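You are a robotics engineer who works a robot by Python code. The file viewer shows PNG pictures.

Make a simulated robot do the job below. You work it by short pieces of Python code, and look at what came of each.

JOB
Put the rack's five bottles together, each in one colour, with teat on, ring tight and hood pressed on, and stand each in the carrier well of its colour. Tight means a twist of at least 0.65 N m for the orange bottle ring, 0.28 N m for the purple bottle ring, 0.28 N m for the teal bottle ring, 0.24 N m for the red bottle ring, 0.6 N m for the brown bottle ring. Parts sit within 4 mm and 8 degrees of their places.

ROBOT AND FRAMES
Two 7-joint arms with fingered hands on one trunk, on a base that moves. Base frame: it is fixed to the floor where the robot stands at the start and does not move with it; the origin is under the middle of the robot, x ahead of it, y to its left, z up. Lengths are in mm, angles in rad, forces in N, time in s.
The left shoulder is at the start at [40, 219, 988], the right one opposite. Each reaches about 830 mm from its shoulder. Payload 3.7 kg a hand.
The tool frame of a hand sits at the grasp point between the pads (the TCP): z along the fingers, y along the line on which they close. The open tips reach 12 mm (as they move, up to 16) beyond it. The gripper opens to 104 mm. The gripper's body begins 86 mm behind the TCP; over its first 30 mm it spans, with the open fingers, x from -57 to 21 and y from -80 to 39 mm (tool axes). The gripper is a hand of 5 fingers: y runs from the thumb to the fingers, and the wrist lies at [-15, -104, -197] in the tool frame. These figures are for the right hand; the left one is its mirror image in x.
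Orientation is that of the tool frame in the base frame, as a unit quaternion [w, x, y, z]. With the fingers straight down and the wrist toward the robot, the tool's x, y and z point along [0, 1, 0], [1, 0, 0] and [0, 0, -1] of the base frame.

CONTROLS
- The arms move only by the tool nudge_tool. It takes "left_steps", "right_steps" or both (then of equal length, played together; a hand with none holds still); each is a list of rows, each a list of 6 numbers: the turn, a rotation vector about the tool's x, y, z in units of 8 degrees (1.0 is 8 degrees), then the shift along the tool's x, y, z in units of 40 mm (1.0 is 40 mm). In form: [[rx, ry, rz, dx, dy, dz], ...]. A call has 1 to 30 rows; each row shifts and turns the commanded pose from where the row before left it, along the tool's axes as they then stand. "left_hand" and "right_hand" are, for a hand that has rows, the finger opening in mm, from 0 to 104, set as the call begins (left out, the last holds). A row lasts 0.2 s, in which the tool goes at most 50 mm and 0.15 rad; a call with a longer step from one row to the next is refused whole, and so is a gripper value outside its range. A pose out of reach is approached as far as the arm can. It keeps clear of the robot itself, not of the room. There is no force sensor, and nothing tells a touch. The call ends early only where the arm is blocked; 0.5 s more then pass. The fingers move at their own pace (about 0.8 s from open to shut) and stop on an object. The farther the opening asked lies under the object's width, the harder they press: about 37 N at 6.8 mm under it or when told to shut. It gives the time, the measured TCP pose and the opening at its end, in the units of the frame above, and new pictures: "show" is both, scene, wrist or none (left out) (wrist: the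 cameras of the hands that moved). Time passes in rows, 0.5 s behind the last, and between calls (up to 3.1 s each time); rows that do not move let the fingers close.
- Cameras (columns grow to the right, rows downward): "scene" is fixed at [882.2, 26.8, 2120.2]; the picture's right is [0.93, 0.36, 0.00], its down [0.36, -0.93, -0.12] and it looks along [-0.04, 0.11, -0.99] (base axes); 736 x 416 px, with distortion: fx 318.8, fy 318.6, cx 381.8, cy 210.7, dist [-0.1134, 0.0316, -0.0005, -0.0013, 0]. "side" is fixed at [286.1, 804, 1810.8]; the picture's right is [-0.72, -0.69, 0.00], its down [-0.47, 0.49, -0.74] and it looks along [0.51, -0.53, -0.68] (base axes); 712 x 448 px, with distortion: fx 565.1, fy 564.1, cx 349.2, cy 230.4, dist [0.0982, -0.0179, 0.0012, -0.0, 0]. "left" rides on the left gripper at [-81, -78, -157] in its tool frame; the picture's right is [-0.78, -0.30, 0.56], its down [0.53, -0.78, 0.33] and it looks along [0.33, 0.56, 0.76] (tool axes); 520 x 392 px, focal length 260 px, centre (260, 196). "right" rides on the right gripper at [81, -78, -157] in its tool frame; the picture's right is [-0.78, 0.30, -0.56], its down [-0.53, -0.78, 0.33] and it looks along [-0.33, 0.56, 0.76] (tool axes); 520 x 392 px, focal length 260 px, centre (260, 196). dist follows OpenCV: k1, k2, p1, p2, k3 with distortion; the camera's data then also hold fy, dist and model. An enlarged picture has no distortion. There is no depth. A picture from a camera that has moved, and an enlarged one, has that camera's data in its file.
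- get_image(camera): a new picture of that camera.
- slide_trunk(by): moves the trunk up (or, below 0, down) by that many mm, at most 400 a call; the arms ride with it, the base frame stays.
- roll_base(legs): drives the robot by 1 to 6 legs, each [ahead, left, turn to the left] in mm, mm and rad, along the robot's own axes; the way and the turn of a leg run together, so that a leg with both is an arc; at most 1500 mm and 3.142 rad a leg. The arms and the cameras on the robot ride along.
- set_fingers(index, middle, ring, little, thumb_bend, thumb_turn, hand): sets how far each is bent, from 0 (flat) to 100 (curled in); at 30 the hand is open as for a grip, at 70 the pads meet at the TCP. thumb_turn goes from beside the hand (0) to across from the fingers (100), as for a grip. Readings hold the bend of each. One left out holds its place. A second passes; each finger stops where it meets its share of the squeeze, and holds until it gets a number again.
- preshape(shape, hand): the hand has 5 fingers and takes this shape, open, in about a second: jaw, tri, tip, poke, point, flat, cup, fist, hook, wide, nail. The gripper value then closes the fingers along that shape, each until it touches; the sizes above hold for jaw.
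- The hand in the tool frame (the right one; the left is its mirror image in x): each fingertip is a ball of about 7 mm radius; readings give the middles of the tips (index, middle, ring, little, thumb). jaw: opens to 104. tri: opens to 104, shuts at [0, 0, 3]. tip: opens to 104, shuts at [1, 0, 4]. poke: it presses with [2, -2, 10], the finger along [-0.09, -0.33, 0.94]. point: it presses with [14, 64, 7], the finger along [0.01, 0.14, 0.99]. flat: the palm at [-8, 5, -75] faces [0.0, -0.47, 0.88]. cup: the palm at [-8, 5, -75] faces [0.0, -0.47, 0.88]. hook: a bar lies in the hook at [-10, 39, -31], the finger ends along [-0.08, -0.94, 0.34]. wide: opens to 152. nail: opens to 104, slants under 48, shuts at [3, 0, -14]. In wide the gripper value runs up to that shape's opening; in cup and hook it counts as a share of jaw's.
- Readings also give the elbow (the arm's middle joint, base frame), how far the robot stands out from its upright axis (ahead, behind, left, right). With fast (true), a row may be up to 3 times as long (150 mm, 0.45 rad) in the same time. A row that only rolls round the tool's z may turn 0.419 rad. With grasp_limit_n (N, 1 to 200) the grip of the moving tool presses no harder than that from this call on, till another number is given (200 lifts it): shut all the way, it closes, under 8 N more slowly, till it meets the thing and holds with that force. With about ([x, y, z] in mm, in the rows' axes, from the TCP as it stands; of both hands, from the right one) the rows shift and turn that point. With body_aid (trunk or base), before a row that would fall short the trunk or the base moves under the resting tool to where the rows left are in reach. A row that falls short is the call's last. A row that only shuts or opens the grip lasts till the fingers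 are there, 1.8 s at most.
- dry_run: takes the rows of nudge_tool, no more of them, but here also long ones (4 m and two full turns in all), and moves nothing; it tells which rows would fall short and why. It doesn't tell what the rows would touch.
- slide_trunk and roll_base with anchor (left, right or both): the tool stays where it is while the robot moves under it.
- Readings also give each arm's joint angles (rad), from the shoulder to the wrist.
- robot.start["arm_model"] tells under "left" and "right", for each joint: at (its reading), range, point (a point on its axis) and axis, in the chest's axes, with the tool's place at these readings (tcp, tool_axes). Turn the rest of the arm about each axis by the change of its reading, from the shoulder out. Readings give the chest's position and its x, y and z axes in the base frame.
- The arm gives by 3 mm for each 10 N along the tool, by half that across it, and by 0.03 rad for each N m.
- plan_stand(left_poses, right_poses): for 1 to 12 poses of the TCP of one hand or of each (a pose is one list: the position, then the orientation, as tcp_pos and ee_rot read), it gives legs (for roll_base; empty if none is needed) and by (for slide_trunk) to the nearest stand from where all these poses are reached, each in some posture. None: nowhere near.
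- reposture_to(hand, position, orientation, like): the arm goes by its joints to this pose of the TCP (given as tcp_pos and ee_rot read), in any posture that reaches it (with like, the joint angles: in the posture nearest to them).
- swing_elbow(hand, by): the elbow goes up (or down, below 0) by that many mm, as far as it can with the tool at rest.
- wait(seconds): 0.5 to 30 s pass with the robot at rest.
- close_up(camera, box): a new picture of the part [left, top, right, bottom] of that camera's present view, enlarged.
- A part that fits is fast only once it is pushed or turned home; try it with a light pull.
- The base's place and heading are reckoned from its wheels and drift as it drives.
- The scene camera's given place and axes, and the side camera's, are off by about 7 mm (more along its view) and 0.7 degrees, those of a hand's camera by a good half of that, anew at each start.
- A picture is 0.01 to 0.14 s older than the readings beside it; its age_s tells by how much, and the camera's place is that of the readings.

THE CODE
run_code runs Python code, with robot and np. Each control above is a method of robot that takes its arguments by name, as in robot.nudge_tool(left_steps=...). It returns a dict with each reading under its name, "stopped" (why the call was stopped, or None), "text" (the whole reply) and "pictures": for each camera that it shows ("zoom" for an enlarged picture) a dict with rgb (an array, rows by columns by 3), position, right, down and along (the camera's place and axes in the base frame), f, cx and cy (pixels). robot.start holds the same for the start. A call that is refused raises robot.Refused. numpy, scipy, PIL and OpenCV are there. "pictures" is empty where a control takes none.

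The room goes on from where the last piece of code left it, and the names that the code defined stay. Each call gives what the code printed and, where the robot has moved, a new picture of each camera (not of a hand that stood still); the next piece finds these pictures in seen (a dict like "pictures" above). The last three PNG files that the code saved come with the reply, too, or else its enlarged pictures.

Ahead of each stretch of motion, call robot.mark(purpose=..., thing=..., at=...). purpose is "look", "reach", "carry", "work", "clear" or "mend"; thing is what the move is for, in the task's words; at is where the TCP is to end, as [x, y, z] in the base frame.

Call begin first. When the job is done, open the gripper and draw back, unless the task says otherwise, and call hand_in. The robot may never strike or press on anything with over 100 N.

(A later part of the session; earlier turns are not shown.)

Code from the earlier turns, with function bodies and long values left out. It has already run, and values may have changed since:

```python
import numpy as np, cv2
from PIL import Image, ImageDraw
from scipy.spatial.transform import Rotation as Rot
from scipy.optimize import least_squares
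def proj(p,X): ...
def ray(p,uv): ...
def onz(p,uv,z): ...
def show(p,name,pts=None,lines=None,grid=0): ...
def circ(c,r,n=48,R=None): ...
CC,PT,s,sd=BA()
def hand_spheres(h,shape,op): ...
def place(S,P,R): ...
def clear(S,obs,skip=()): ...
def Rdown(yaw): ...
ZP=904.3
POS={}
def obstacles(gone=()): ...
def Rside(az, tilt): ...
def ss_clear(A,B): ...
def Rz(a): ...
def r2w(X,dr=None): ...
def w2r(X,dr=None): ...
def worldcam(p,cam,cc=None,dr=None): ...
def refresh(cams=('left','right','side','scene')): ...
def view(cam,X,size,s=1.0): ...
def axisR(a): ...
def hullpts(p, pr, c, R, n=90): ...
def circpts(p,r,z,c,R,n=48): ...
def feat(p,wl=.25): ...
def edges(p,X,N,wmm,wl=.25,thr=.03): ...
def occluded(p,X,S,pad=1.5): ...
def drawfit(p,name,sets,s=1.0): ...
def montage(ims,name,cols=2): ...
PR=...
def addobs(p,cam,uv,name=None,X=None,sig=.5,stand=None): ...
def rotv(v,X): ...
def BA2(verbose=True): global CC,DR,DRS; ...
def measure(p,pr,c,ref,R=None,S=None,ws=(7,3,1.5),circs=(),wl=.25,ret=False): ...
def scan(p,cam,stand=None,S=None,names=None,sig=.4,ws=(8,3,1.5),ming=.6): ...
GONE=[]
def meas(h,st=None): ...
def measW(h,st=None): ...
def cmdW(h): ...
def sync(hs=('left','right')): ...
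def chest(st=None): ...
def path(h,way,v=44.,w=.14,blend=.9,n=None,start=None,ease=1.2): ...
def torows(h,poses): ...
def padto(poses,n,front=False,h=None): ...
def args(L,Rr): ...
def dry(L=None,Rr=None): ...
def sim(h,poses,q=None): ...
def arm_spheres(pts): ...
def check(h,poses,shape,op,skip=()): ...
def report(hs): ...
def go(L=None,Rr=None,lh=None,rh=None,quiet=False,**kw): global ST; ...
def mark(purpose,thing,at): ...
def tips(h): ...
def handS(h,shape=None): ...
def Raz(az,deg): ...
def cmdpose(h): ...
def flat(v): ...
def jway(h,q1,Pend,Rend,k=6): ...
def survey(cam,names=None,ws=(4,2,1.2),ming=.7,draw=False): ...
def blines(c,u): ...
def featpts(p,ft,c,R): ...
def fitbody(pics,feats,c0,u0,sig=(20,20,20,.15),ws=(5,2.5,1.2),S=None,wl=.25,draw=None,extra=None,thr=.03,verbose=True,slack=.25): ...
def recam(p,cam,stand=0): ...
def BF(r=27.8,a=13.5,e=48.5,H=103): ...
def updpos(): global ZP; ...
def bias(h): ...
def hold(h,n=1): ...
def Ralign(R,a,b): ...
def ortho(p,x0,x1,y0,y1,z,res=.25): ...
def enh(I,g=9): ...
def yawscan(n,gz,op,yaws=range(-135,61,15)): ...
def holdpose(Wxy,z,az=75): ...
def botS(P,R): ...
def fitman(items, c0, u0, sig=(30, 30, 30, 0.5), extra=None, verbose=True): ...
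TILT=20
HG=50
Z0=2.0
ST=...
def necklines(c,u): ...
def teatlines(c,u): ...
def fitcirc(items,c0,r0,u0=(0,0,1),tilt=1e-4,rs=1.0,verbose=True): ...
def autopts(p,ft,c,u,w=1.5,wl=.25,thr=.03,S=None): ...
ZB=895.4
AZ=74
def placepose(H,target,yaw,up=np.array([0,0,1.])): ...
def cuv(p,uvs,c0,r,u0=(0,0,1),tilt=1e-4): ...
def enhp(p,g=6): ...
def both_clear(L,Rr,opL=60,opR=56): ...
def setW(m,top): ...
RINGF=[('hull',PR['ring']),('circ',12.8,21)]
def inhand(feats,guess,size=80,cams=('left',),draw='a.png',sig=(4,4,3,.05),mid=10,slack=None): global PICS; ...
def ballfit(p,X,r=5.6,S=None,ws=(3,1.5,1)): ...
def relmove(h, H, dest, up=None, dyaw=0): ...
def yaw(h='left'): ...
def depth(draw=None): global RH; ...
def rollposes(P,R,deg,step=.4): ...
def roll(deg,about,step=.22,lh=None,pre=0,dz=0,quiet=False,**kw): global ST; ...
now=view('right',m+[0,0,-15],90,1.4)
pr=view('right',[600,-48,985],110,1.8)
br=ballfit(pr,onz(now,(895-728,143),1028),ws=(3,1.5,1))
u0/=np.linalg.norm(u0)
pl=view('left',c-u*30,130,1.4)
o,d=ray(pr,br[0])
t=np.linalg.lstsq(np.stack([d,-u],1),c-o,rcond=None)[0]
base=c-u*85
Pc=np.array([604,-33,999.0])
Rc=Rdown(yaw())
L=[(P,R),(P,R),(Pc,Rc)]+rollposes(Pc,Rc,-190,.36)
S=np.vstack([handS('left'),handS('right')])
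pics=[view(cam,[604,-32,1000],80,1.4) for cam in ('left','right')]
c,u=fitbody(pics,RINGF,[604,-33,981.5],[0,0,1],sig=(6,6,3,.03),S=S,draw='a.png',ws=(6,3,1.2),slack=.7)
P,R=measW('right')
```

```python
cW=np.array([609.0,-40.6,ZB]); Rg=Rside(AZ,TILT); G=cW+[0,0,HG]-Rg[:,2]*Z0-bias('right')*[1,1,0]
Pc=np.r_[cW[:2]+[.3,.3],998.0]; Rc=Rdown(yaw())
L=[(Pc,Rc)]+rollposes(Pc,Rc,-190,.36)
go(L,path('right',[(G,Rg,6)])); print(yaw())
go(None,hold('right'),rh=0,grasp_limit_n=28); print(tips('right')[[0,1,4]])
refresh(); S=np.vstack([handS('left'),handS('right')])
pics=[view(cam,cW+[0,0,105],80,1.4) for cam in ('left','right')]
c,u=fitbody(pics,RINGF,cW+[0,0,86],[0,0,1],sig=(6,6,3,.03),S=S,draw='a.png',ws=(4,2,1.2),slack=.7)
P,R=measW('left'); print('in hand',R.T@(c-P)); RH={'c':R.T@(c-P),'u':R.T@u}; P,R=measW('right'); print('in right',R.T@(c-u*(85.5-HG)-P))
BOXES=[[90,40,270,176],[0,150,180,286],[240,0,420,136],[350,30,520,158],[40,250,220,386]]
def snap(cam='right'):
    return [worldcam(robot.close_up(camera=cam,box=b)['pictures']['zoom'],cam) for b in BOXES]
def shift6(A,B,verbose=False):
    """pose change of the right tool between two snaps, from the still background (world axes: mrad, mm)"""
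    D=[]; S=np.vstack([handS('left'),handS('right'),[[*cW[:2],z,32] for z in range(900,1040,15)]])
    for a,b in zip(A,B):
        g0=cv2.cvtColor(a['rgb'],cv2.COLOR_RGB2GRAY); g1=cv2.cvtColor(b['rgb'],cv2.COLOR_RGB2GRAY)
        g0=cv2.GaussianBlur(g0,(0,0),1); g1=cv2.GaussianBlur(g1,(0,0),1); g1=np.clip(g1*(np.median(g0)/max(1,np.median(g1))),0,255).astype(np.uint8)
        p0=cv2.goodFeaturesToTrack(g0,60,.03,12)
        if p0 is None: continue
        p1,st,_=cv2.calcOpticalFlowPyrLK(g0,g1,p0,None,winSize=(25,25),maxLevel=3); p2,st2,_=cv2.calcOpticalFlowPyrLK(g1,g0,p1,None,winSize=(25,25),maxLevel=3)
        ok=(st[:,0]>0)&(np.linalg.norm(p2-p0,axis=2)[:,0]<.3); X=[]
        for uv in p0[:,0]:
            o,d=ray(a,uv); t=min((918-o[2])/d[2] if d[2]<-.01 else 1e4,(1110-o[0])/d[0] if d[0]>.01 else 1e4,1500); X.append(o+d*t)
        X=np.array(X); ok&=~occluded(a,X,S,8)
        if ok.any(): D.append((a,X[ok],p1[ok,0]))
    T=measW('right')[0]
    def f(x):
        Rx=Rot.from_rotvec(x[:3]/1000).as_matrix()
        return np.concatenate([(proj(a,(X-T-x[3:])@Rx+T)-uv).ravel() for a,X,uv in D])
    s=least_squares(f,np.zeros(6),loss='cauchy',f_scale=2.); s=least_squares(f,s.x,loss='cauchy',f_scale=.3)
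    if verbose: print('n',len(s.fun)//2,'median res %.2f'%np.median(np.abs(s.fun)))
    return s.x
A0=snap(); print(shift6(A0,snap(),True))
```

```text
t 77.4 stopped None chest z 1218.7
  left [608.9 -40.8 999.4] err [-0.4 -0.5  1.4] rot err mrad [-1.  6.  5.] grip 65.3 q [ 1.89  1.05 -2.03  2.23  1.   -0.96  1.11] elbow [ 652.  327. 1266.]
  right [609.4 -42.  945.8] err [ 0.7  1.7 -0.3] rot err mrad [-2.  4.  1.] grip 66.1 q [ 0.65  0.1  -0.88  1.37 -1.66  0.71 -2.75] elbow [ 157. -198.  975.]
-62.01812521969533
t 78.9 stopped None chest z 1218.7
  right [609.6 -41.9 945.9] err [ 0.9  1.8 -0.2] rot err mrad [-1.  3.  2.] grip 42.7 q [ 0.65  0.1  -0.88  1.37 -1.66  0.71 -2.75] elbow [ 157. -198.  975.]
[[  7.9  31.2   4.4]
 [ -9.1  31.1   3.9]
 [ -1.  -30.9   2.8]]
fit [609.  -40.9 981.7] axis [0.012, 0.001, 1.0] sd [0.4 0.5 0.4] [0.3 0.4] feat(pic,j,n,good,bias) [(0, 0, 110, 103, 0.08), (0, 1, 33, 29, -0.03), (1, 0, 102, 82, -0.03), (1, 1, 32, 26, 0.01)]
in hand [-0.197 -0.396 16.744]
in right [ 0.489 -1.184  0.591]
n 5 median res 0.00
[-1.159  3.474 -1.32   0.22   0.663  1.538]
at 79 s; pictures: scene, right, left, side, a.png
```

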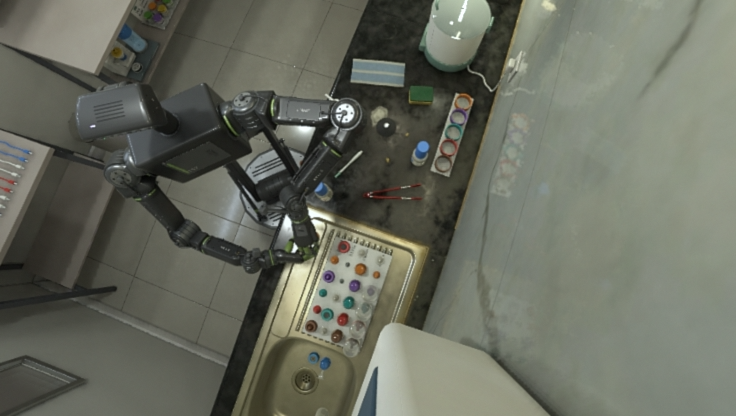

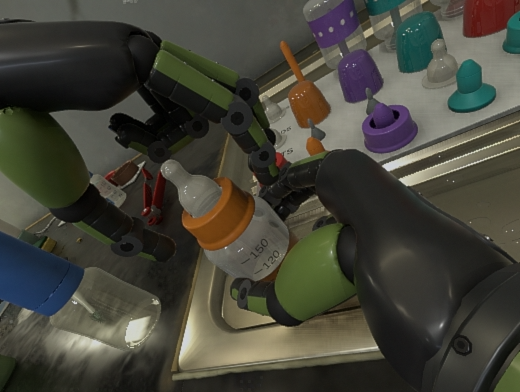

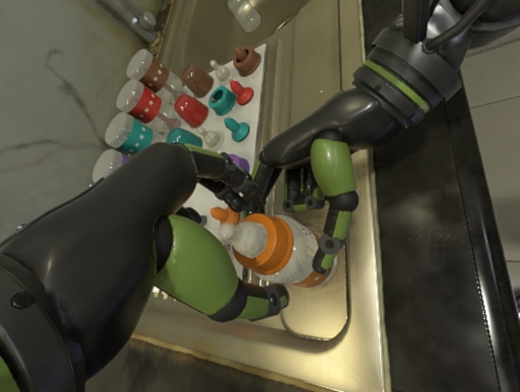

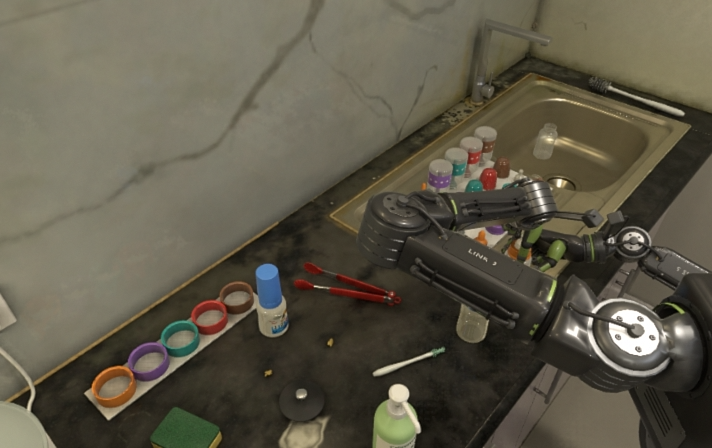

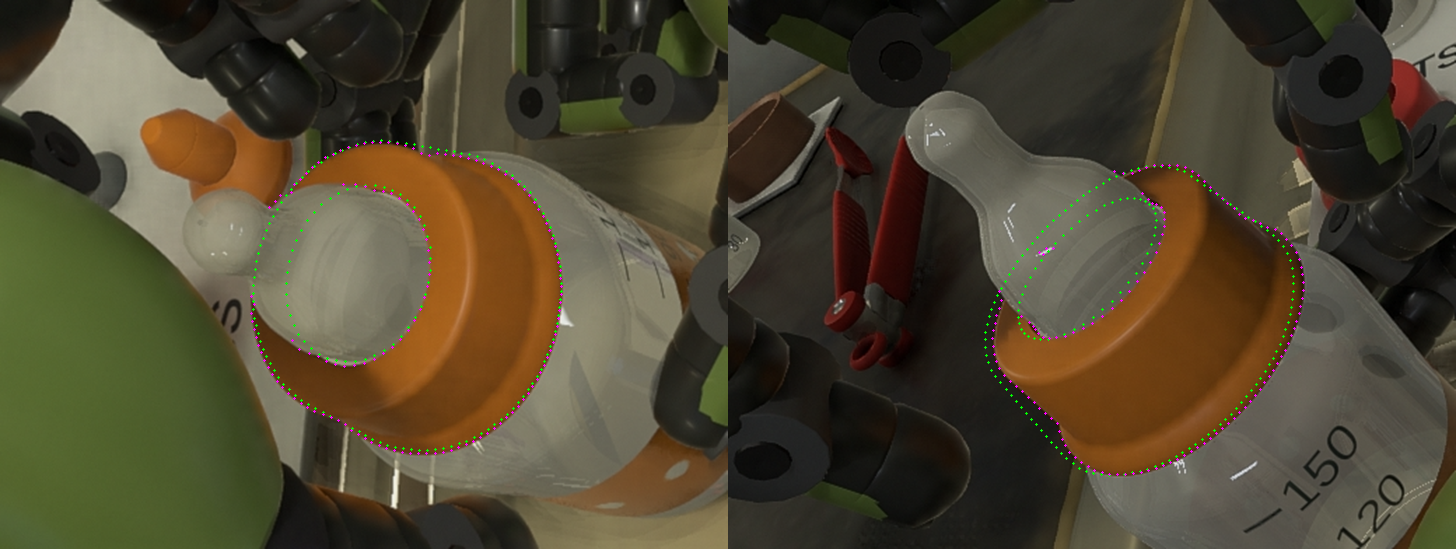

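```python
def occluded(p,X,S,pad=1.5):
    o=p['position']; D=X-o; L=np.linalg.norm(D,axis=1); D=D/L[:,None]; Cc=S[:,:3]-o; n=np.linalg.norm(Cc,axis=1)
    t=D@Cc.T; d2=(n**2)[None]-t**2
    near=(n>S[:,3]+8)&~((n<72)&((S[:,3]==8)|(S[:,3]==24)))
    return ((d2<(S[:,3]+pad)**2)&(t>0)&(t<L[:,None]+3)&near[None]).any(1)
BOXES=[[340,10,520,146],[250,0,430,136],[0,220,180,356],[90,140,270,276],[150,256,330,392]]
A0=snap(); print(shift6(A0,snap(),True))
def tq(A):
    x=shift6(A,snap(),True); print('right gives: rot',x[:3].round(1),'shift',x[3:].round(2),'=> twist %.2f'%(-x[2]/30))
    print('L',tips('left')[[0,1,4]].tolist(),'\nR',tips('right')[[0,1,4]].tolist()); return x
mark('work','orange ring',cmdW('left')[0])
go(hold('left'),lh=0,grasp_limit_n=24); tq(A0); AB=[-.3,-.5,12]
roll(12,AB,step=.11); tq(A0)
```

```text
n 166 median res 0.02
[ 0.027  0.01   0.035  0.011 -0.015 -0.003]
t 80.8 stopped None chest z 1218.7
  left [609.4 -41.1 998.7] err [ 0.1 -0.8  0.7] rot err mrad [-1.  4.  0.] grip 34.5 q [ 1.9   1.05 -2.03  2.23  1.01 -0.96  1.1 ] elbow [ 652.  327. 1266.]
n 162 median res 0.12
right gives: rot [-0.1 -1.1  1. ] shift [-0.12  0.29  0.14] => twist -0.03
L [[-8.4, 22.8, 3.8], [9.1, 24.5, 4.1], [-0.4, -26.1, 2.9]] 
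R [[7.9, 31.2, 4.4], [-9.1, 31.1, 3.9], [-1.0, -30.9, 2.8]]
t 81.7 stopped None chest z 1218.7
  left [ 609.7  -39.5 1000.3] err [0.4 0.9 2.3] rot err mrad [-3.  4. 12.] grip 32.8 q [ 1.9   1.09 -2.04  2.18  1.14 -0.83  0.79] elbow [ 648.  344. 1261.]
  right [609.4 -41.8 946. ] err [ 0.7  1.9 -0.1] rot err mrad [-0. -0. -6.] grip 41.5 q [ 0.64  0.11 -0.88  1.37 -1.67  0.7  -2.74] elbow [ 158. -199.  970.]
n 164 median res 0.26
right gives: rot [-0.2 -2.4 -5.4] shift [-0.04 -0.15  0.19] => twist 0.18
L [[-8.4, 22.8, 3.8], [8.6, 23.5, 3.9], [-5.0, -27.0, 3.2]] 
R [[8.3, 30.3, 4.1], [-9.6, 30.0, 2.8], [-0.2, -32.7, 2.6]]
at 82 s; pictures: scene, left, side, 343_zoom.png, 344_zoom.png, 345_zoom.png
```

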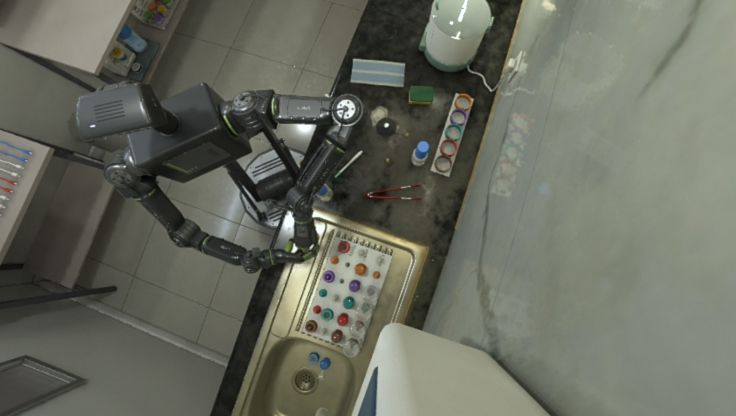

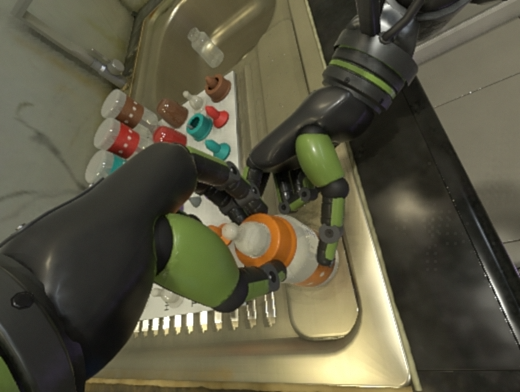

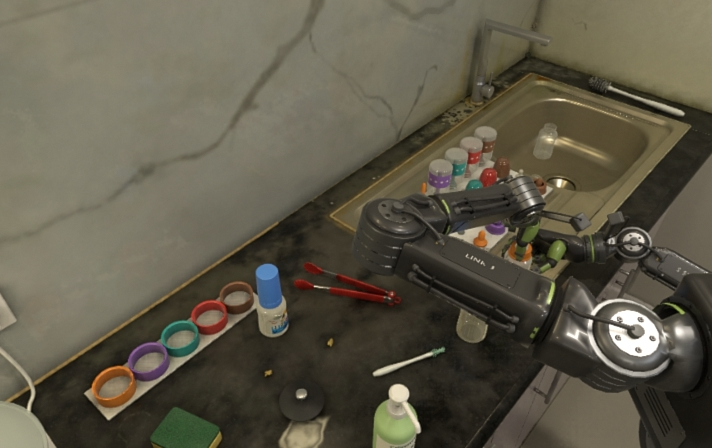

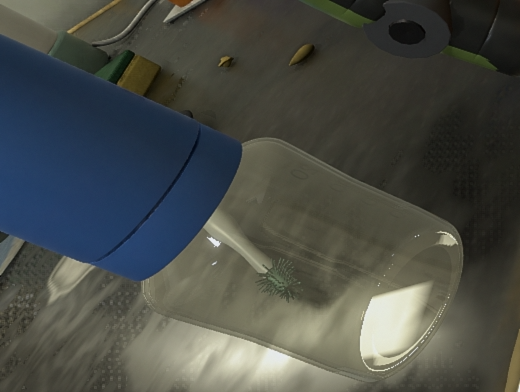

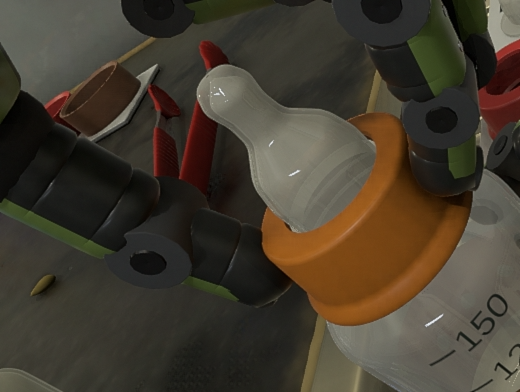

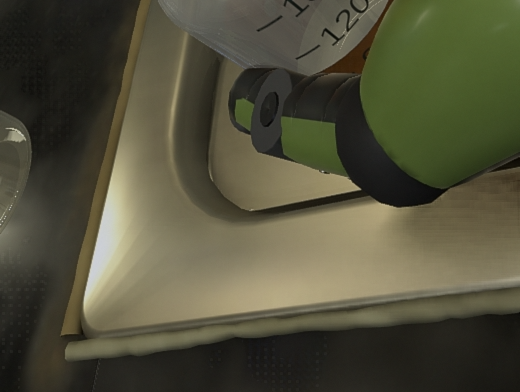

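```python
def mon(A,name='a.png'):
    global RH
    x=shift6(A,snap()); refresh(['left','right']); S=np.vstack([handS('left'),handS('right')]); P,R=measW('left')
    pr=view('right',cW+[0,0,85],95,1.0); pl=view('left',P+R@RH['c']+[0,0,15],80,1.0)
    c,u=fitbody([pl,pr],RINGF,P+R@RH['c'],[0,0,1],sig=(4,4,2,.04),S=S,ws=(4,2,1.2),slack=.7,verbose=False); RH={'c':R.T@(c-P),'u':R.T@u}
    print('twist %.2f'%(-x[2]/30),'right gives',x[:3].round(1),x[3:].round(1),'ring',c.round(1),u.round(3),'in hand',RH['c'].round(1))
    print('  L',tips('left')[[0,1,4]].tolist(),'R',tips('right')[[0,1,4]].tolist())
    montage([Image.fromarray(pl['rgb']),Image.fromarray(pr['rgb'])],name); return x
mon(A0,'b.png')
go(hold('left'),hold('right'),lh=0,rh=0,grasp_limit_n=200); mon(A0,'c.png')
roll(10,[-1,3,12],step=.11); mon(A0);
```

```text
twist 0.19 right gives [-0.8 -2.4 -5.6] [-0.  -0.1  0.1] ring [606.7 -39.7 982.6] [-0.003  0.015  1.   ] in hand [-2.8 -0.7 17.7]
  L [[-8.4, 22.8, 3.8], [8.6, 23.5, 3.9], [-5.0, -27.0, 3.2]] R [[8.3, 30.3, 4.1], [-9.6, 30.0, 2.8], [-0.2, -32.7, 2.6]]
t 82.3 stopped None chest z 1218.7
  left [610.6 -40.3 999.8] err [1.3 0.1 1.8] rot err mrad [ 1.  6. 16.] grip 28.7 q [ 1.91  1.09 -2.04  2.18  1.15 -0.83  0.79] elbow [ 645.  343. 1263.]
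  right [609.4 -42.2 946.1] err [0.7 1.5 0. ] rot err mrad [ 1. -3. -8.] grip 38.5 q [ 0.64  0.11 -0.88  1.38 -1.67  0.7  -2.74] elbow [ 156. -200.  974.]
twist 0.32 right gives [-1.  -3.8 -9.5] [-0.  -0.4  0.2] ring [607.2 -39.7 981.7] [-0.008  0.015  1.   ] in hand [-2.9 -1.5 18.1]
  L [[-8.4, 22.8, 3.8], [7.9, 22.3, 3.8], [-4.1, -24.8, 2.1]] R [[9.5, 28.2, 4.7], [-9.0, 29.9, 2.7], [-0.2, -32.7, 2.6]]
t 83.1 stopped None chest z 1218.7
  left [ 609.2  -39.5 1000.3] err [-0.6  0.9  2.3] rot err mrad [ 2. -2. 20.] grip 28.7 q [ 1.91  1.1  -2.05  2.13  1.31 -0.75  0.49] elbow [ 648.  347. 1264.]
  right [609.7 -42.3 945.9] err [ 1.   1.4 -0.2] rot err mrad [ -2.   0. -11.] grip 37.7 q [ 0.64  0.11 -0.89  1.38 -1.68  0.7  -2.74] elbow [ 157. -199.  973.]
twist 0.43 right gives [ -0.3  -2.3 -13. ] [ 0.3 -0.5  0. ] ring [607.9 -40.2 982.4] [0.    0.023 1.   ] in hand [-1.3  0.6 17.9]
  L [[-7.4, 22.9, 3.8], [7.9, 22.3, 3.8], [-6.5, -23.9, 3.3]] R [[9.5, 28.2, 4.7], [-9.0, 29.9, 2.7], [0.8, -33.3, 3.0]]
at 83 s; pictures: scene, right, left, side, b.png, c.png, a.png
```

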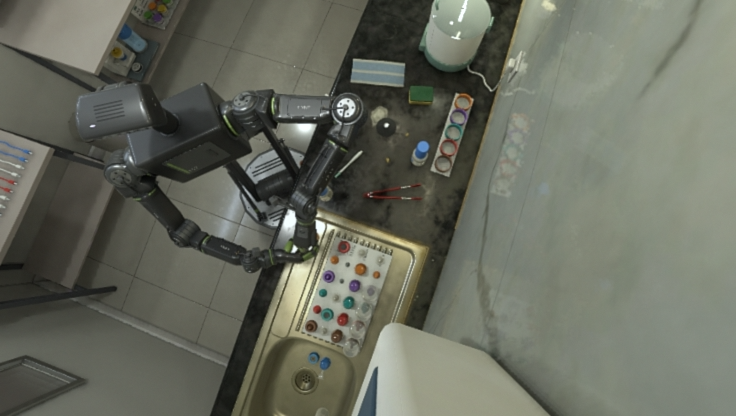

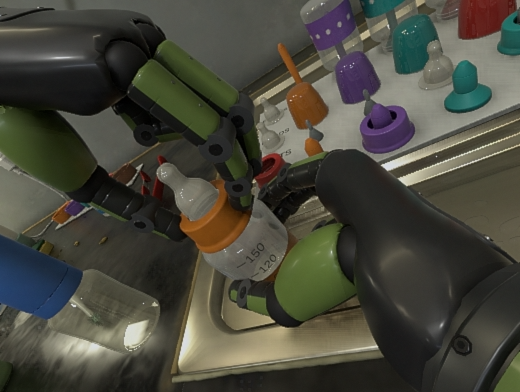

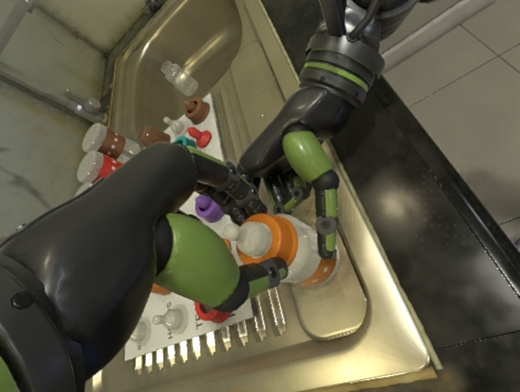

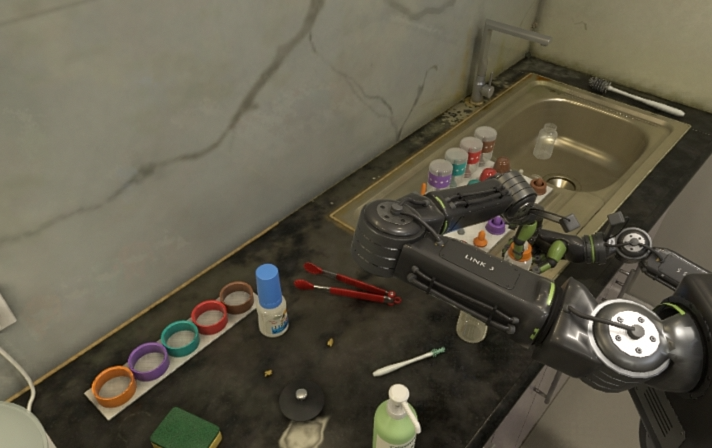

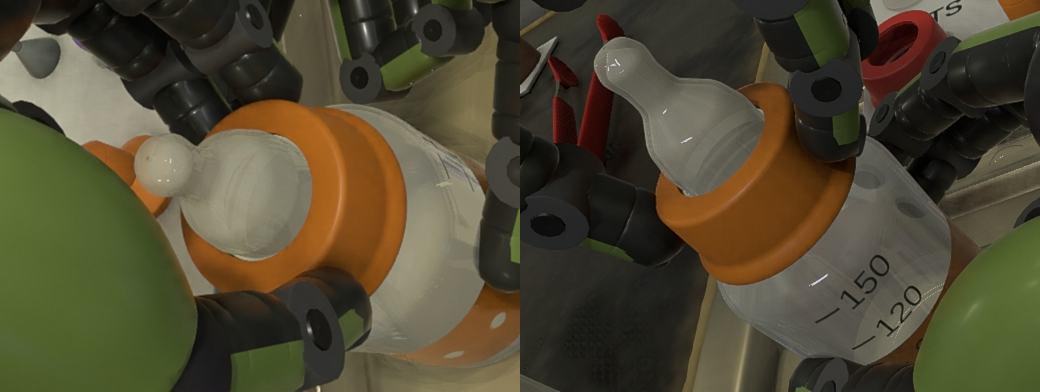

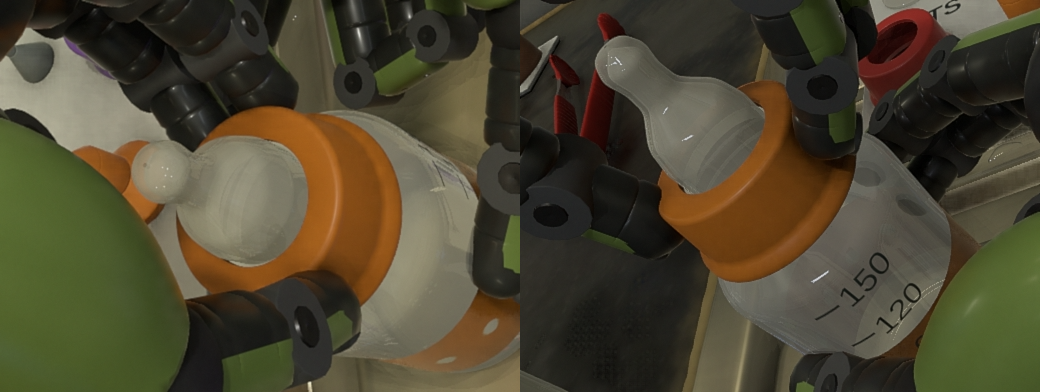

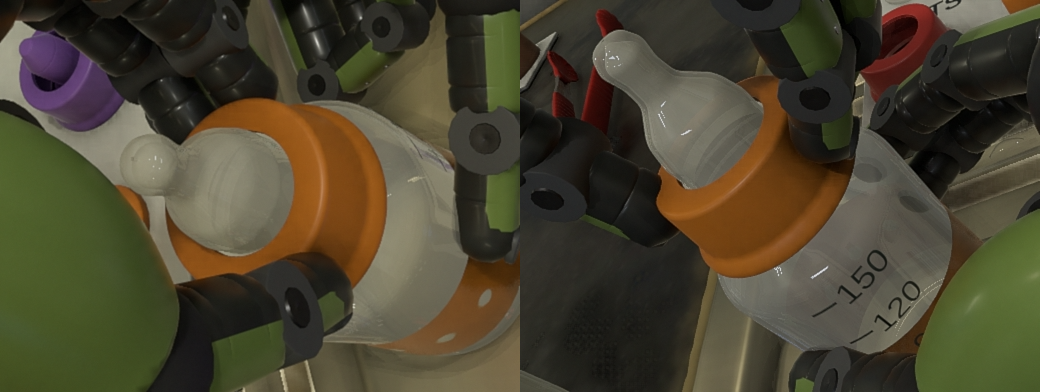

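```python
roll(12,[-1,2,12],step=.11); mon(A0);
```

```text
t 83.8 stopped None chest z 1221.4
  left [ 609.1  -40.1 1001.4] err [-1.1  0.5  3.4] rot err mrad [-4.  2. 23.] grip 27.9 q [ 1.91  1.1  -2.05  2.05  1.58 -0.69  0.07] elbow [ 643.  347. 1266.]
  right [610.1 -44.4 945.8] err [ 1.4 -0.7 -0.3] rot err mrad [ -1.  -0. -18.] grip 37.7 q [ 0.64  0.11 -0.89  1.38 -1.68  0.69 -2.74] elbow [ 155. -198.  976.]
twist 0.66 right gives [ -0.8  -2.9 -19.8] [ 0.9 -0.8 -0.4] ring [608.9 -40.  982.1] [0.027 0.001 1.   ] in hand [-0.1 -0.3 19.3]
  L [[-8.2, 22.4, 4.4], [7.9, 22.3, 3.8], [-6.5, -23.9, 3.3]] R [[8.6, 29.1, 3.9], [-10.5, 28.7, 3.0], [2.9, -33.0, 2.7]]
at 84 s; pictures: scene, left, side, a.png
```

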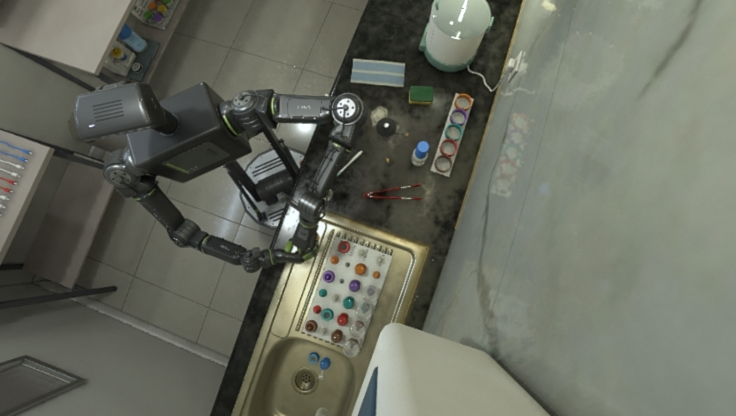

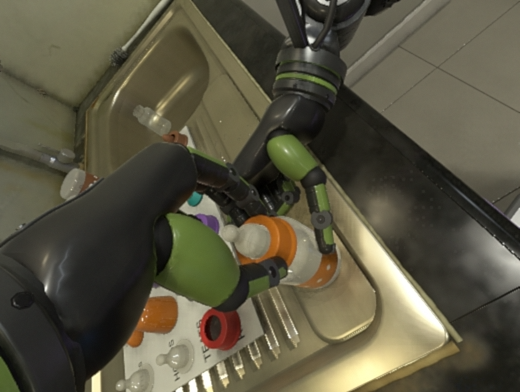

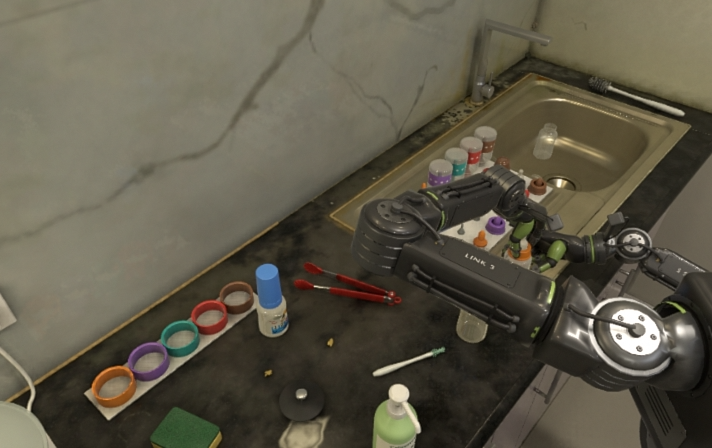

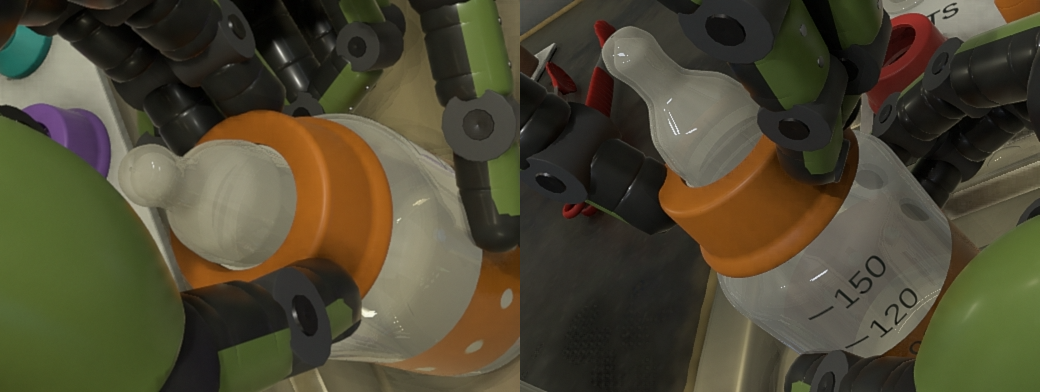

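```python
roll(10,[-1.5,0,12],step=.11); mon(A0);
```

```text
t 84.6 stopped None chest z 1221.3
  left [ 610.9  -42.2 1001.9] err [ 0.7 -1.3  3.9] rot err mrad [-6.  3. 23.] grip 27.9 q [ 1.86  1.09 -2.    1.98  1.79 -0.72 -0.27] elbow [ 649.  341. 1258.]
  right [610.4 -44.2 945.9] err [ 1.7 -0.5 -0.2] rot err mrad [  2.   1. -26.] grip 37.7 q [ 0.64  0.11 -0.89  1.38 -1.69  0.68 -2.72] elbow [ 155. -198.  976.]
twist 0.84 right gives [  0.7  -1.1 -25.1] [ 1.2 -0.6 -0.4] ring [609.9 -40.4 981.2] [ 0.045 -0.021  0.999] in hand [-1.4 -1.6 20.7]
  L [[-7.8, 22.0, 4.0], [8.8, 22.5, 4.5], [-8.2, -22.8, 1.7]] R [[8.6, 29.1, 3.9], [-10.4, 28.2, 3.1], [2.4, -33.2, 3.9]]
at 85 s; pictures: scene, left, side, a.png
```

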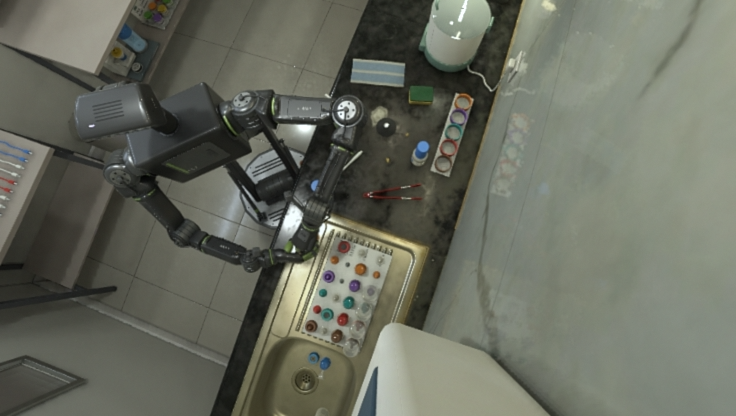

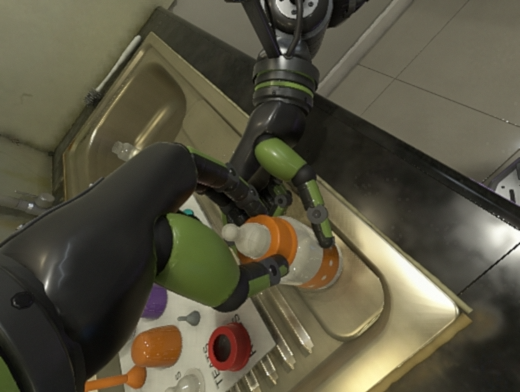

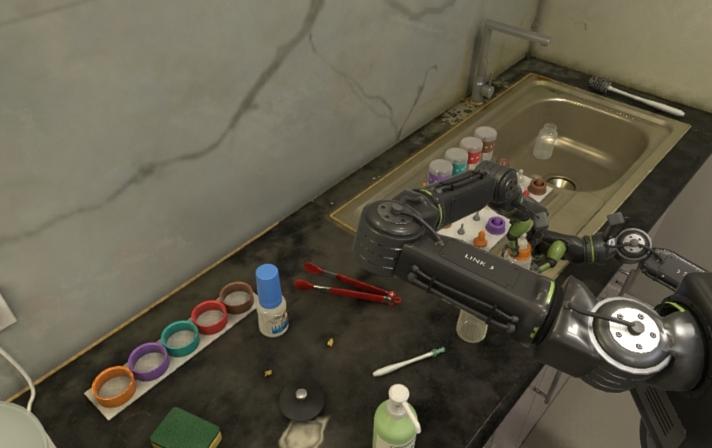

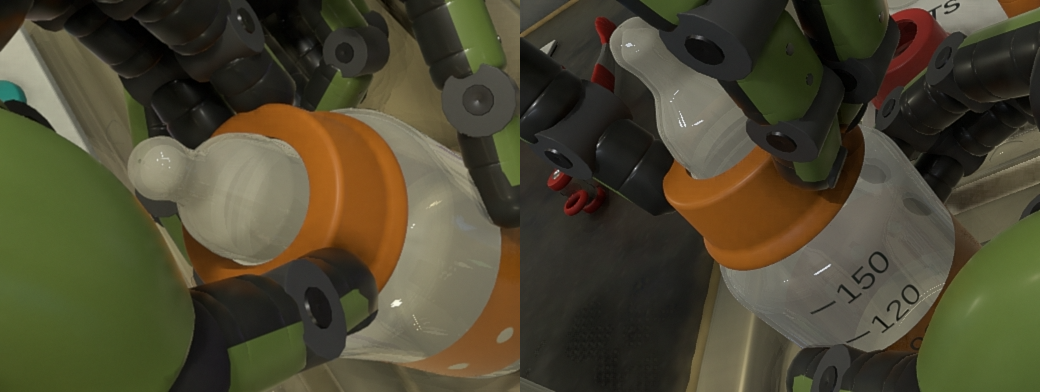

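```python
def bestyaw(n,gz,op,rng):
    o=obstacles(GONE+[n]); S_=hand_spheres('left','tri',op); B=place(hand_spheres('right','tri',56),*cmdW('right'))
    f=lambda y:min(clear(place(S_,np.r_[POS[n],ZP+gz],Rdown(y)),o)[0],ss_clear(place(S_,np.r_[POS[n],ZP+gz],Rdown(y)),B)-5)
    y=max(rng,key=f); print(n,'yaw',y,'clear %.1f'%f(y)); return y
m=np.r_[cW[:2],997.6]; setW(m,39)
y=bestyaw('hood_orange',27,54,range(-50,0,3)); T=POS['hood_orange']
P,R=cmdW('left')
L=hold('left')+path('left',[(P+[0,0,56],R,26),(np.r_[T+[-30,10],1052],Rdown(y)),(np.r_[T,990],Rdown(y),30)])
check('left',L[3:],'tri',56); both_clear(L,None,56)
mark('reach','orange hood',np.r_[T,ZP+27]); go(L,hold('right'),lh=55,rh=0,grasp_limit_n=9)
x=shift6(A0,snap()); print('right after release',x)
def locate(n,kind,ref,circs=()):
    refresh(['left']); p=view('left',PT[n],100,1.2); mm=measure(p,PR[kind],PT[n]-[0,0,ref],ref,circs=circs,S=np.vstack([handS('left'),handS('right')]),ws=(5,2.5,1.2))
    X=onz(p,mm['uv'],PT[n][2]); print(n,X.round(1),'vs map',(X-PT[n])[:2].round(1),'good %.2f'%mm['good']); drawfit(p,'a.png',mm['sets']); return X[:2]
T=locate('Horange','hood',24)
```

```text
hood_orange yaw -29 clear 8.3
left 14 rows; clear (10.9, 'bottle_purple', 13) over top 74 arm 124.8 ik err 0.001 margin 0.44 q [ 1.85  0.77 -2.13  1.42  1.21 -0.88  1.15] elbow [ 661.  246. 1275.]
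between hands min 15 at 0
t 89.3 stopped None chest z 1219.9
  left [826.9 -81.9 989.5] err [ 0.5  3.5 -0.5] rot err mrad [2. 1. 3.] grip 54.8 q [ 1.85  0.79 -2.12  1.44  1.2  -0.89  1.15] elbow [ 659.  250. 1276.]
  right [609.2 -43.8 945.9] err [ 0.5 -0.1 -0.2] rot err mrad [-3.  3.  1.] grip 47.4 q [ 0.65  0.11 -0.89  1.37 -1.66  0.71 -2.75] elbow [ 158. -198.  974.]
right after release [-0.64   0.28   0.201 -0.021 -0.084 -0.041]
Horange [827.2 -86.  927.1] vs map [ 0.8 -0.6] good 0.97
at 89 s; pictures: scene, right, left, side, a.png
```

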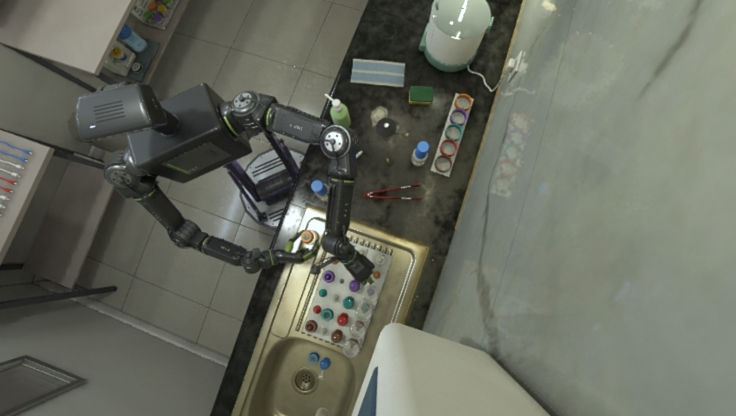

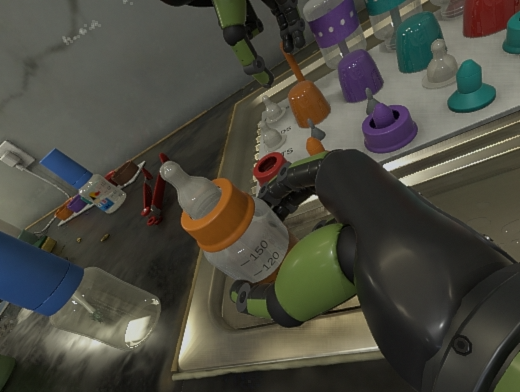

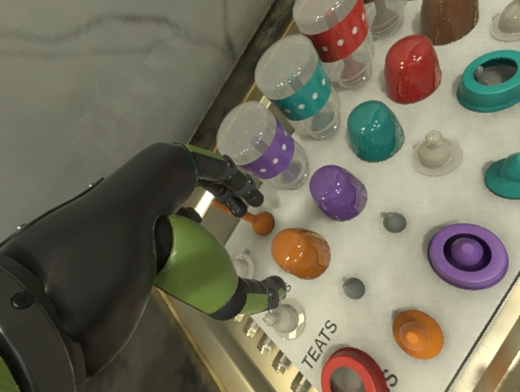

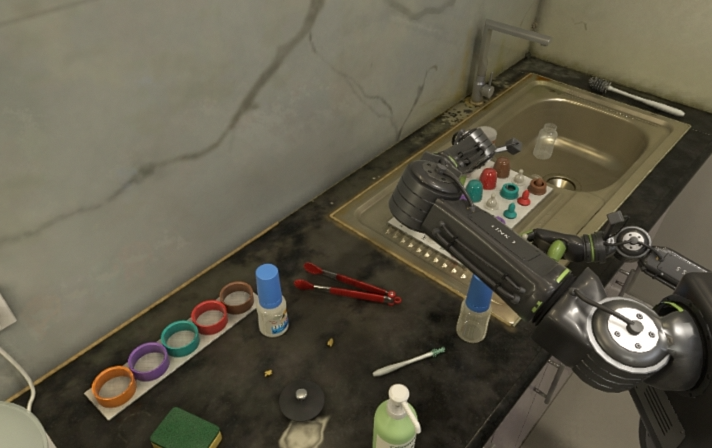

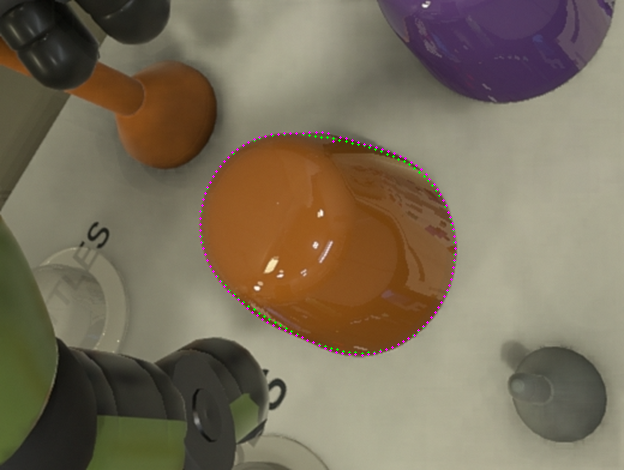

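```python
G=np.r_[T,ZP+27]-bias('left')*.6
go(path('left',[(G,Rdown(y),20)]))
go(hold('left'),lh=0,grasp_limit_n=10); print(tips('left')[[0,1,4]].tolist()); GONE.append('hood_orange')
HOODF=[('hull',PR['hood'])]
HH=inhand(HOODF,{'c':np.array([-1,-1,27.]),'u':np.array([0,0,-1.])},size=95,mid=24,sig=(4,4,1,.04))
refresh(['right']); S=np.vstack([handS('left'),handS('right')]); pr=view('right',cW+[0,0,105],85,1.4)
c,u=fitbody([pr],RINGF,np.r_[cW[:2],981.4],[0,0,1],sig=(4,4,1,.04),S=S,ws=(4,2,1.2),draw='b.png')
```

```text
t 90.8 stopped None chest z 1220.5
  left [825.3 -86.1 930.7] err [-1.6  2.  -0.1] rot err mrad [2. 1. 3.] grip 54.8 q [ 1.73  0.75 -2.14  1.39  1.11 -0.8   1.25] elbow [ 661.  233. 1249.]
t 92.3 stopped None chest z 1220.5
  left [825.3 -86.  930.7] err [-1.6  2.1 -0.1] rot err mrad [2. 1. 3.] grip 36.5 q [ 1.73  0.75 -2.14  1.39  1.11 -0.8   1.25] elbow [ 661.  233. 1249.]
[[-9.1, 22.1, 3.8], [9.1, 25.0, 3.8], [0.4, -27.9, 2.3]]
fit [825.5 -84.4 904.7] axis [0.001, 0.01, 1.0] sd [0.3 0.3 0.7] [0.6 1.1] feat(pic,j,n,good,bias) [(0, 0, 102, 86, 0.02)]
in hand [ 1.5 -0.6 26. ] [ 0.011 -0.005 -1.   ]
fit [608.  -41.4 980.8] axis [0.006, -0.009, 1.0] sd [0.4 0.4 0.3] [0.5 0.5] feat(pic,j,n,good,bias) [(0, 0, 101, 82, -0.02), (0, 1, 33, 26, 0.01)]
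at 92 s; pictures: scene, left, side, a.png, b.png
```

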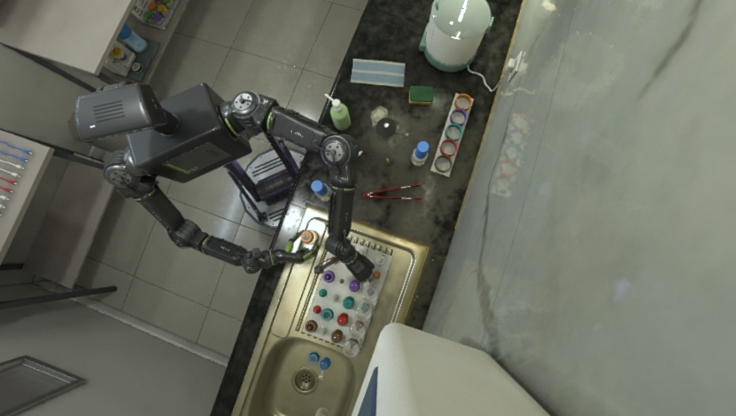

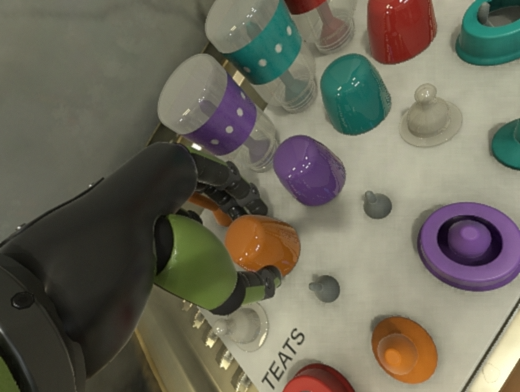

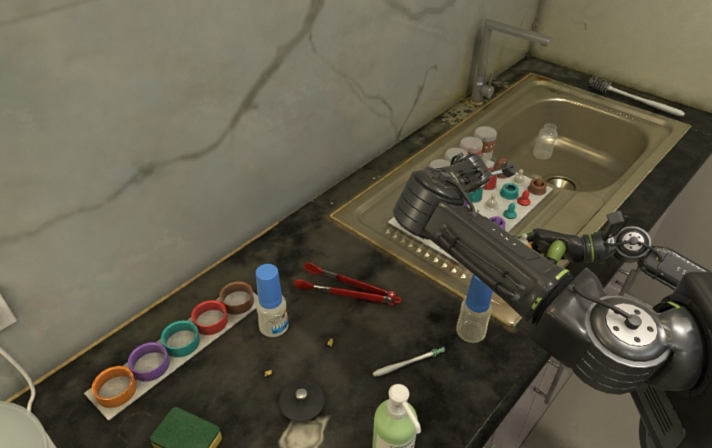

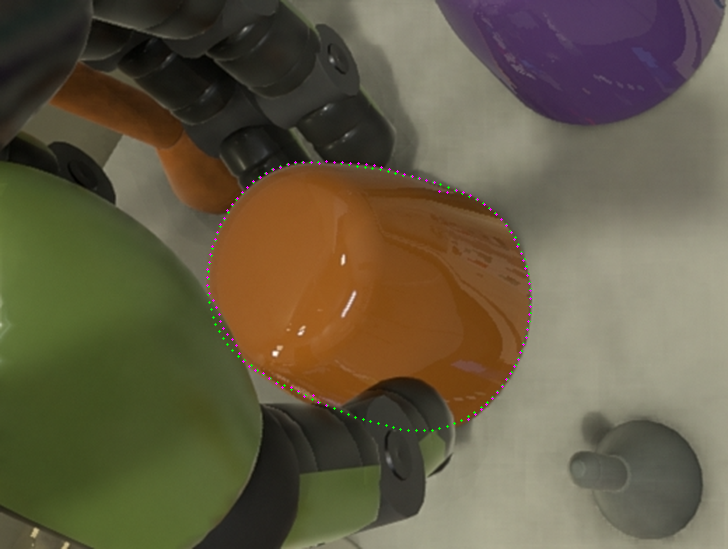

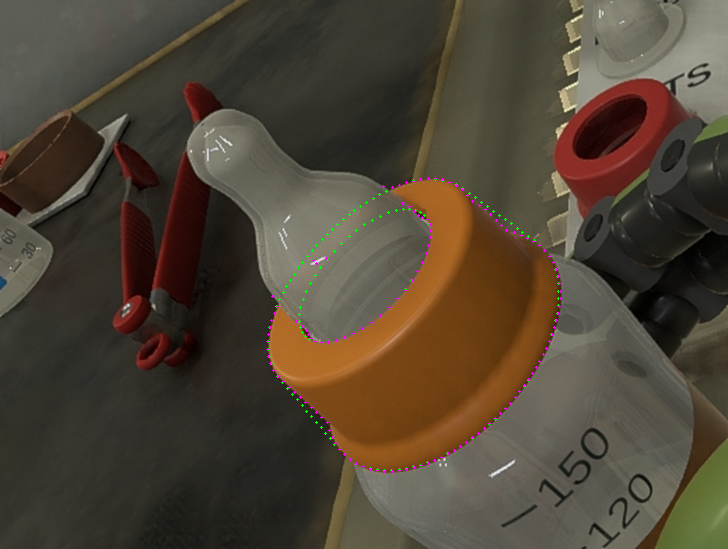

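```python
cR=np.array([608.5,-41,981.2]); HH={'c':np.array([1.2,-.8,26.5]),'u':np.array([0,0,-1.])}
P,R=cmdW('left'); YW=-72
Pt,Rt=placepose(HH,cR+[0,0,70],YW); Pl,Rl=placepose(HH,cR+[0,0,27],YW)
L=path('left',[(P+[0,0,14],R,12),(P+[0,0,62],R,30),(np.r_[P[:2]+[-50,10],1078],Rdown(-40)),(Pt,Rt),(Pl,Rl,15)])
check('left',L[:-4],'tri',38,skip=['hpeg_orange']); both_clear(L,None,38)
mark('carry','orange hood',Pl); go(L)
def gap_hood(draw='a.png'):
    refresh(['left','right']); P,R=measW('left'); S=np.vstack([handS('left'),handS('right')]); c=P+R@HH['c']; u=R@HH['u']
    pics=[view(cam,c+[0,0,5],105,1.4) for cam in ('left','right')]
    ch,uh=fitbody(pics,HOODF,c,u,sig=(4,4,2,.03),S=S,ws=(4,2,1.2),slack=.7,draw=draw)
    S2=np.vstack([S,[[*(ch+uh*z),22] for z in (14,20,26)]])
    cr,ur=fitbody(pics,[('hull',PR['ring'],(-1,12)),('arc',20.9,4.6)][:1],cR,[0,0,1],sig=(3,3,1.5,.01),S=S2,ws=(3,2,1.2),slack=.7,draw='b.png')
    HH.update(c=R.T@(ch-P),u=R.T@uh); print('hood - ring',(ch-cr).round(1),'in hand',HH['c'].round(1)); return ch,uh,cr
ch,uh,cr=gap_hood()
```

```text
left 10 rows; clear (9.2, 'bpeg_orange', 0) over top 18 arm 96.2 ik err 0.000 margin 0.37 q [ 2.13  1.06 -2.04  2.14  1.38 -0.94  0.75] elbow [ 645.  346. 1303.]
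between hands min 47 at 13
t 95.6 stopped None chest z 1219.0
  left [ 607.1  -40.9 1035.7] err [-0.5  1.2  1. ] rot err mrad [2. 0. 3.] grip 35.7 q [ 2.06  1.07 -2.09  2.19  1.25 -0.87  0.8 ] elbow [ 644.  342. 1289.]
fit [ 608.5  -40.1 1006.3] axis [0.031, 0.017, 0.999] sd [0.5 0.5 0.4] [0.4 0.4] feat(pic,j,n,good,bias) [(0, 0, 85, 60, 0.05), (1, 0, 103, 86, 0.02)]
fit [608.2 -40.  980.3] axis [0.004, 0.0, 1.0] sd [0.5 0.5 0.7] [0.5 0.5] feat(pic,j,n,good,bias) [(0, 0, 61, 59, 0.03), (1, 0, 66, 58, -0.01)]
hood - ring [ 0.3 -0.1 26. ] in hand [ 1.6 -0.3 29.4]
at 96 s; pictures: scene, left, side, a.png, b.png
```

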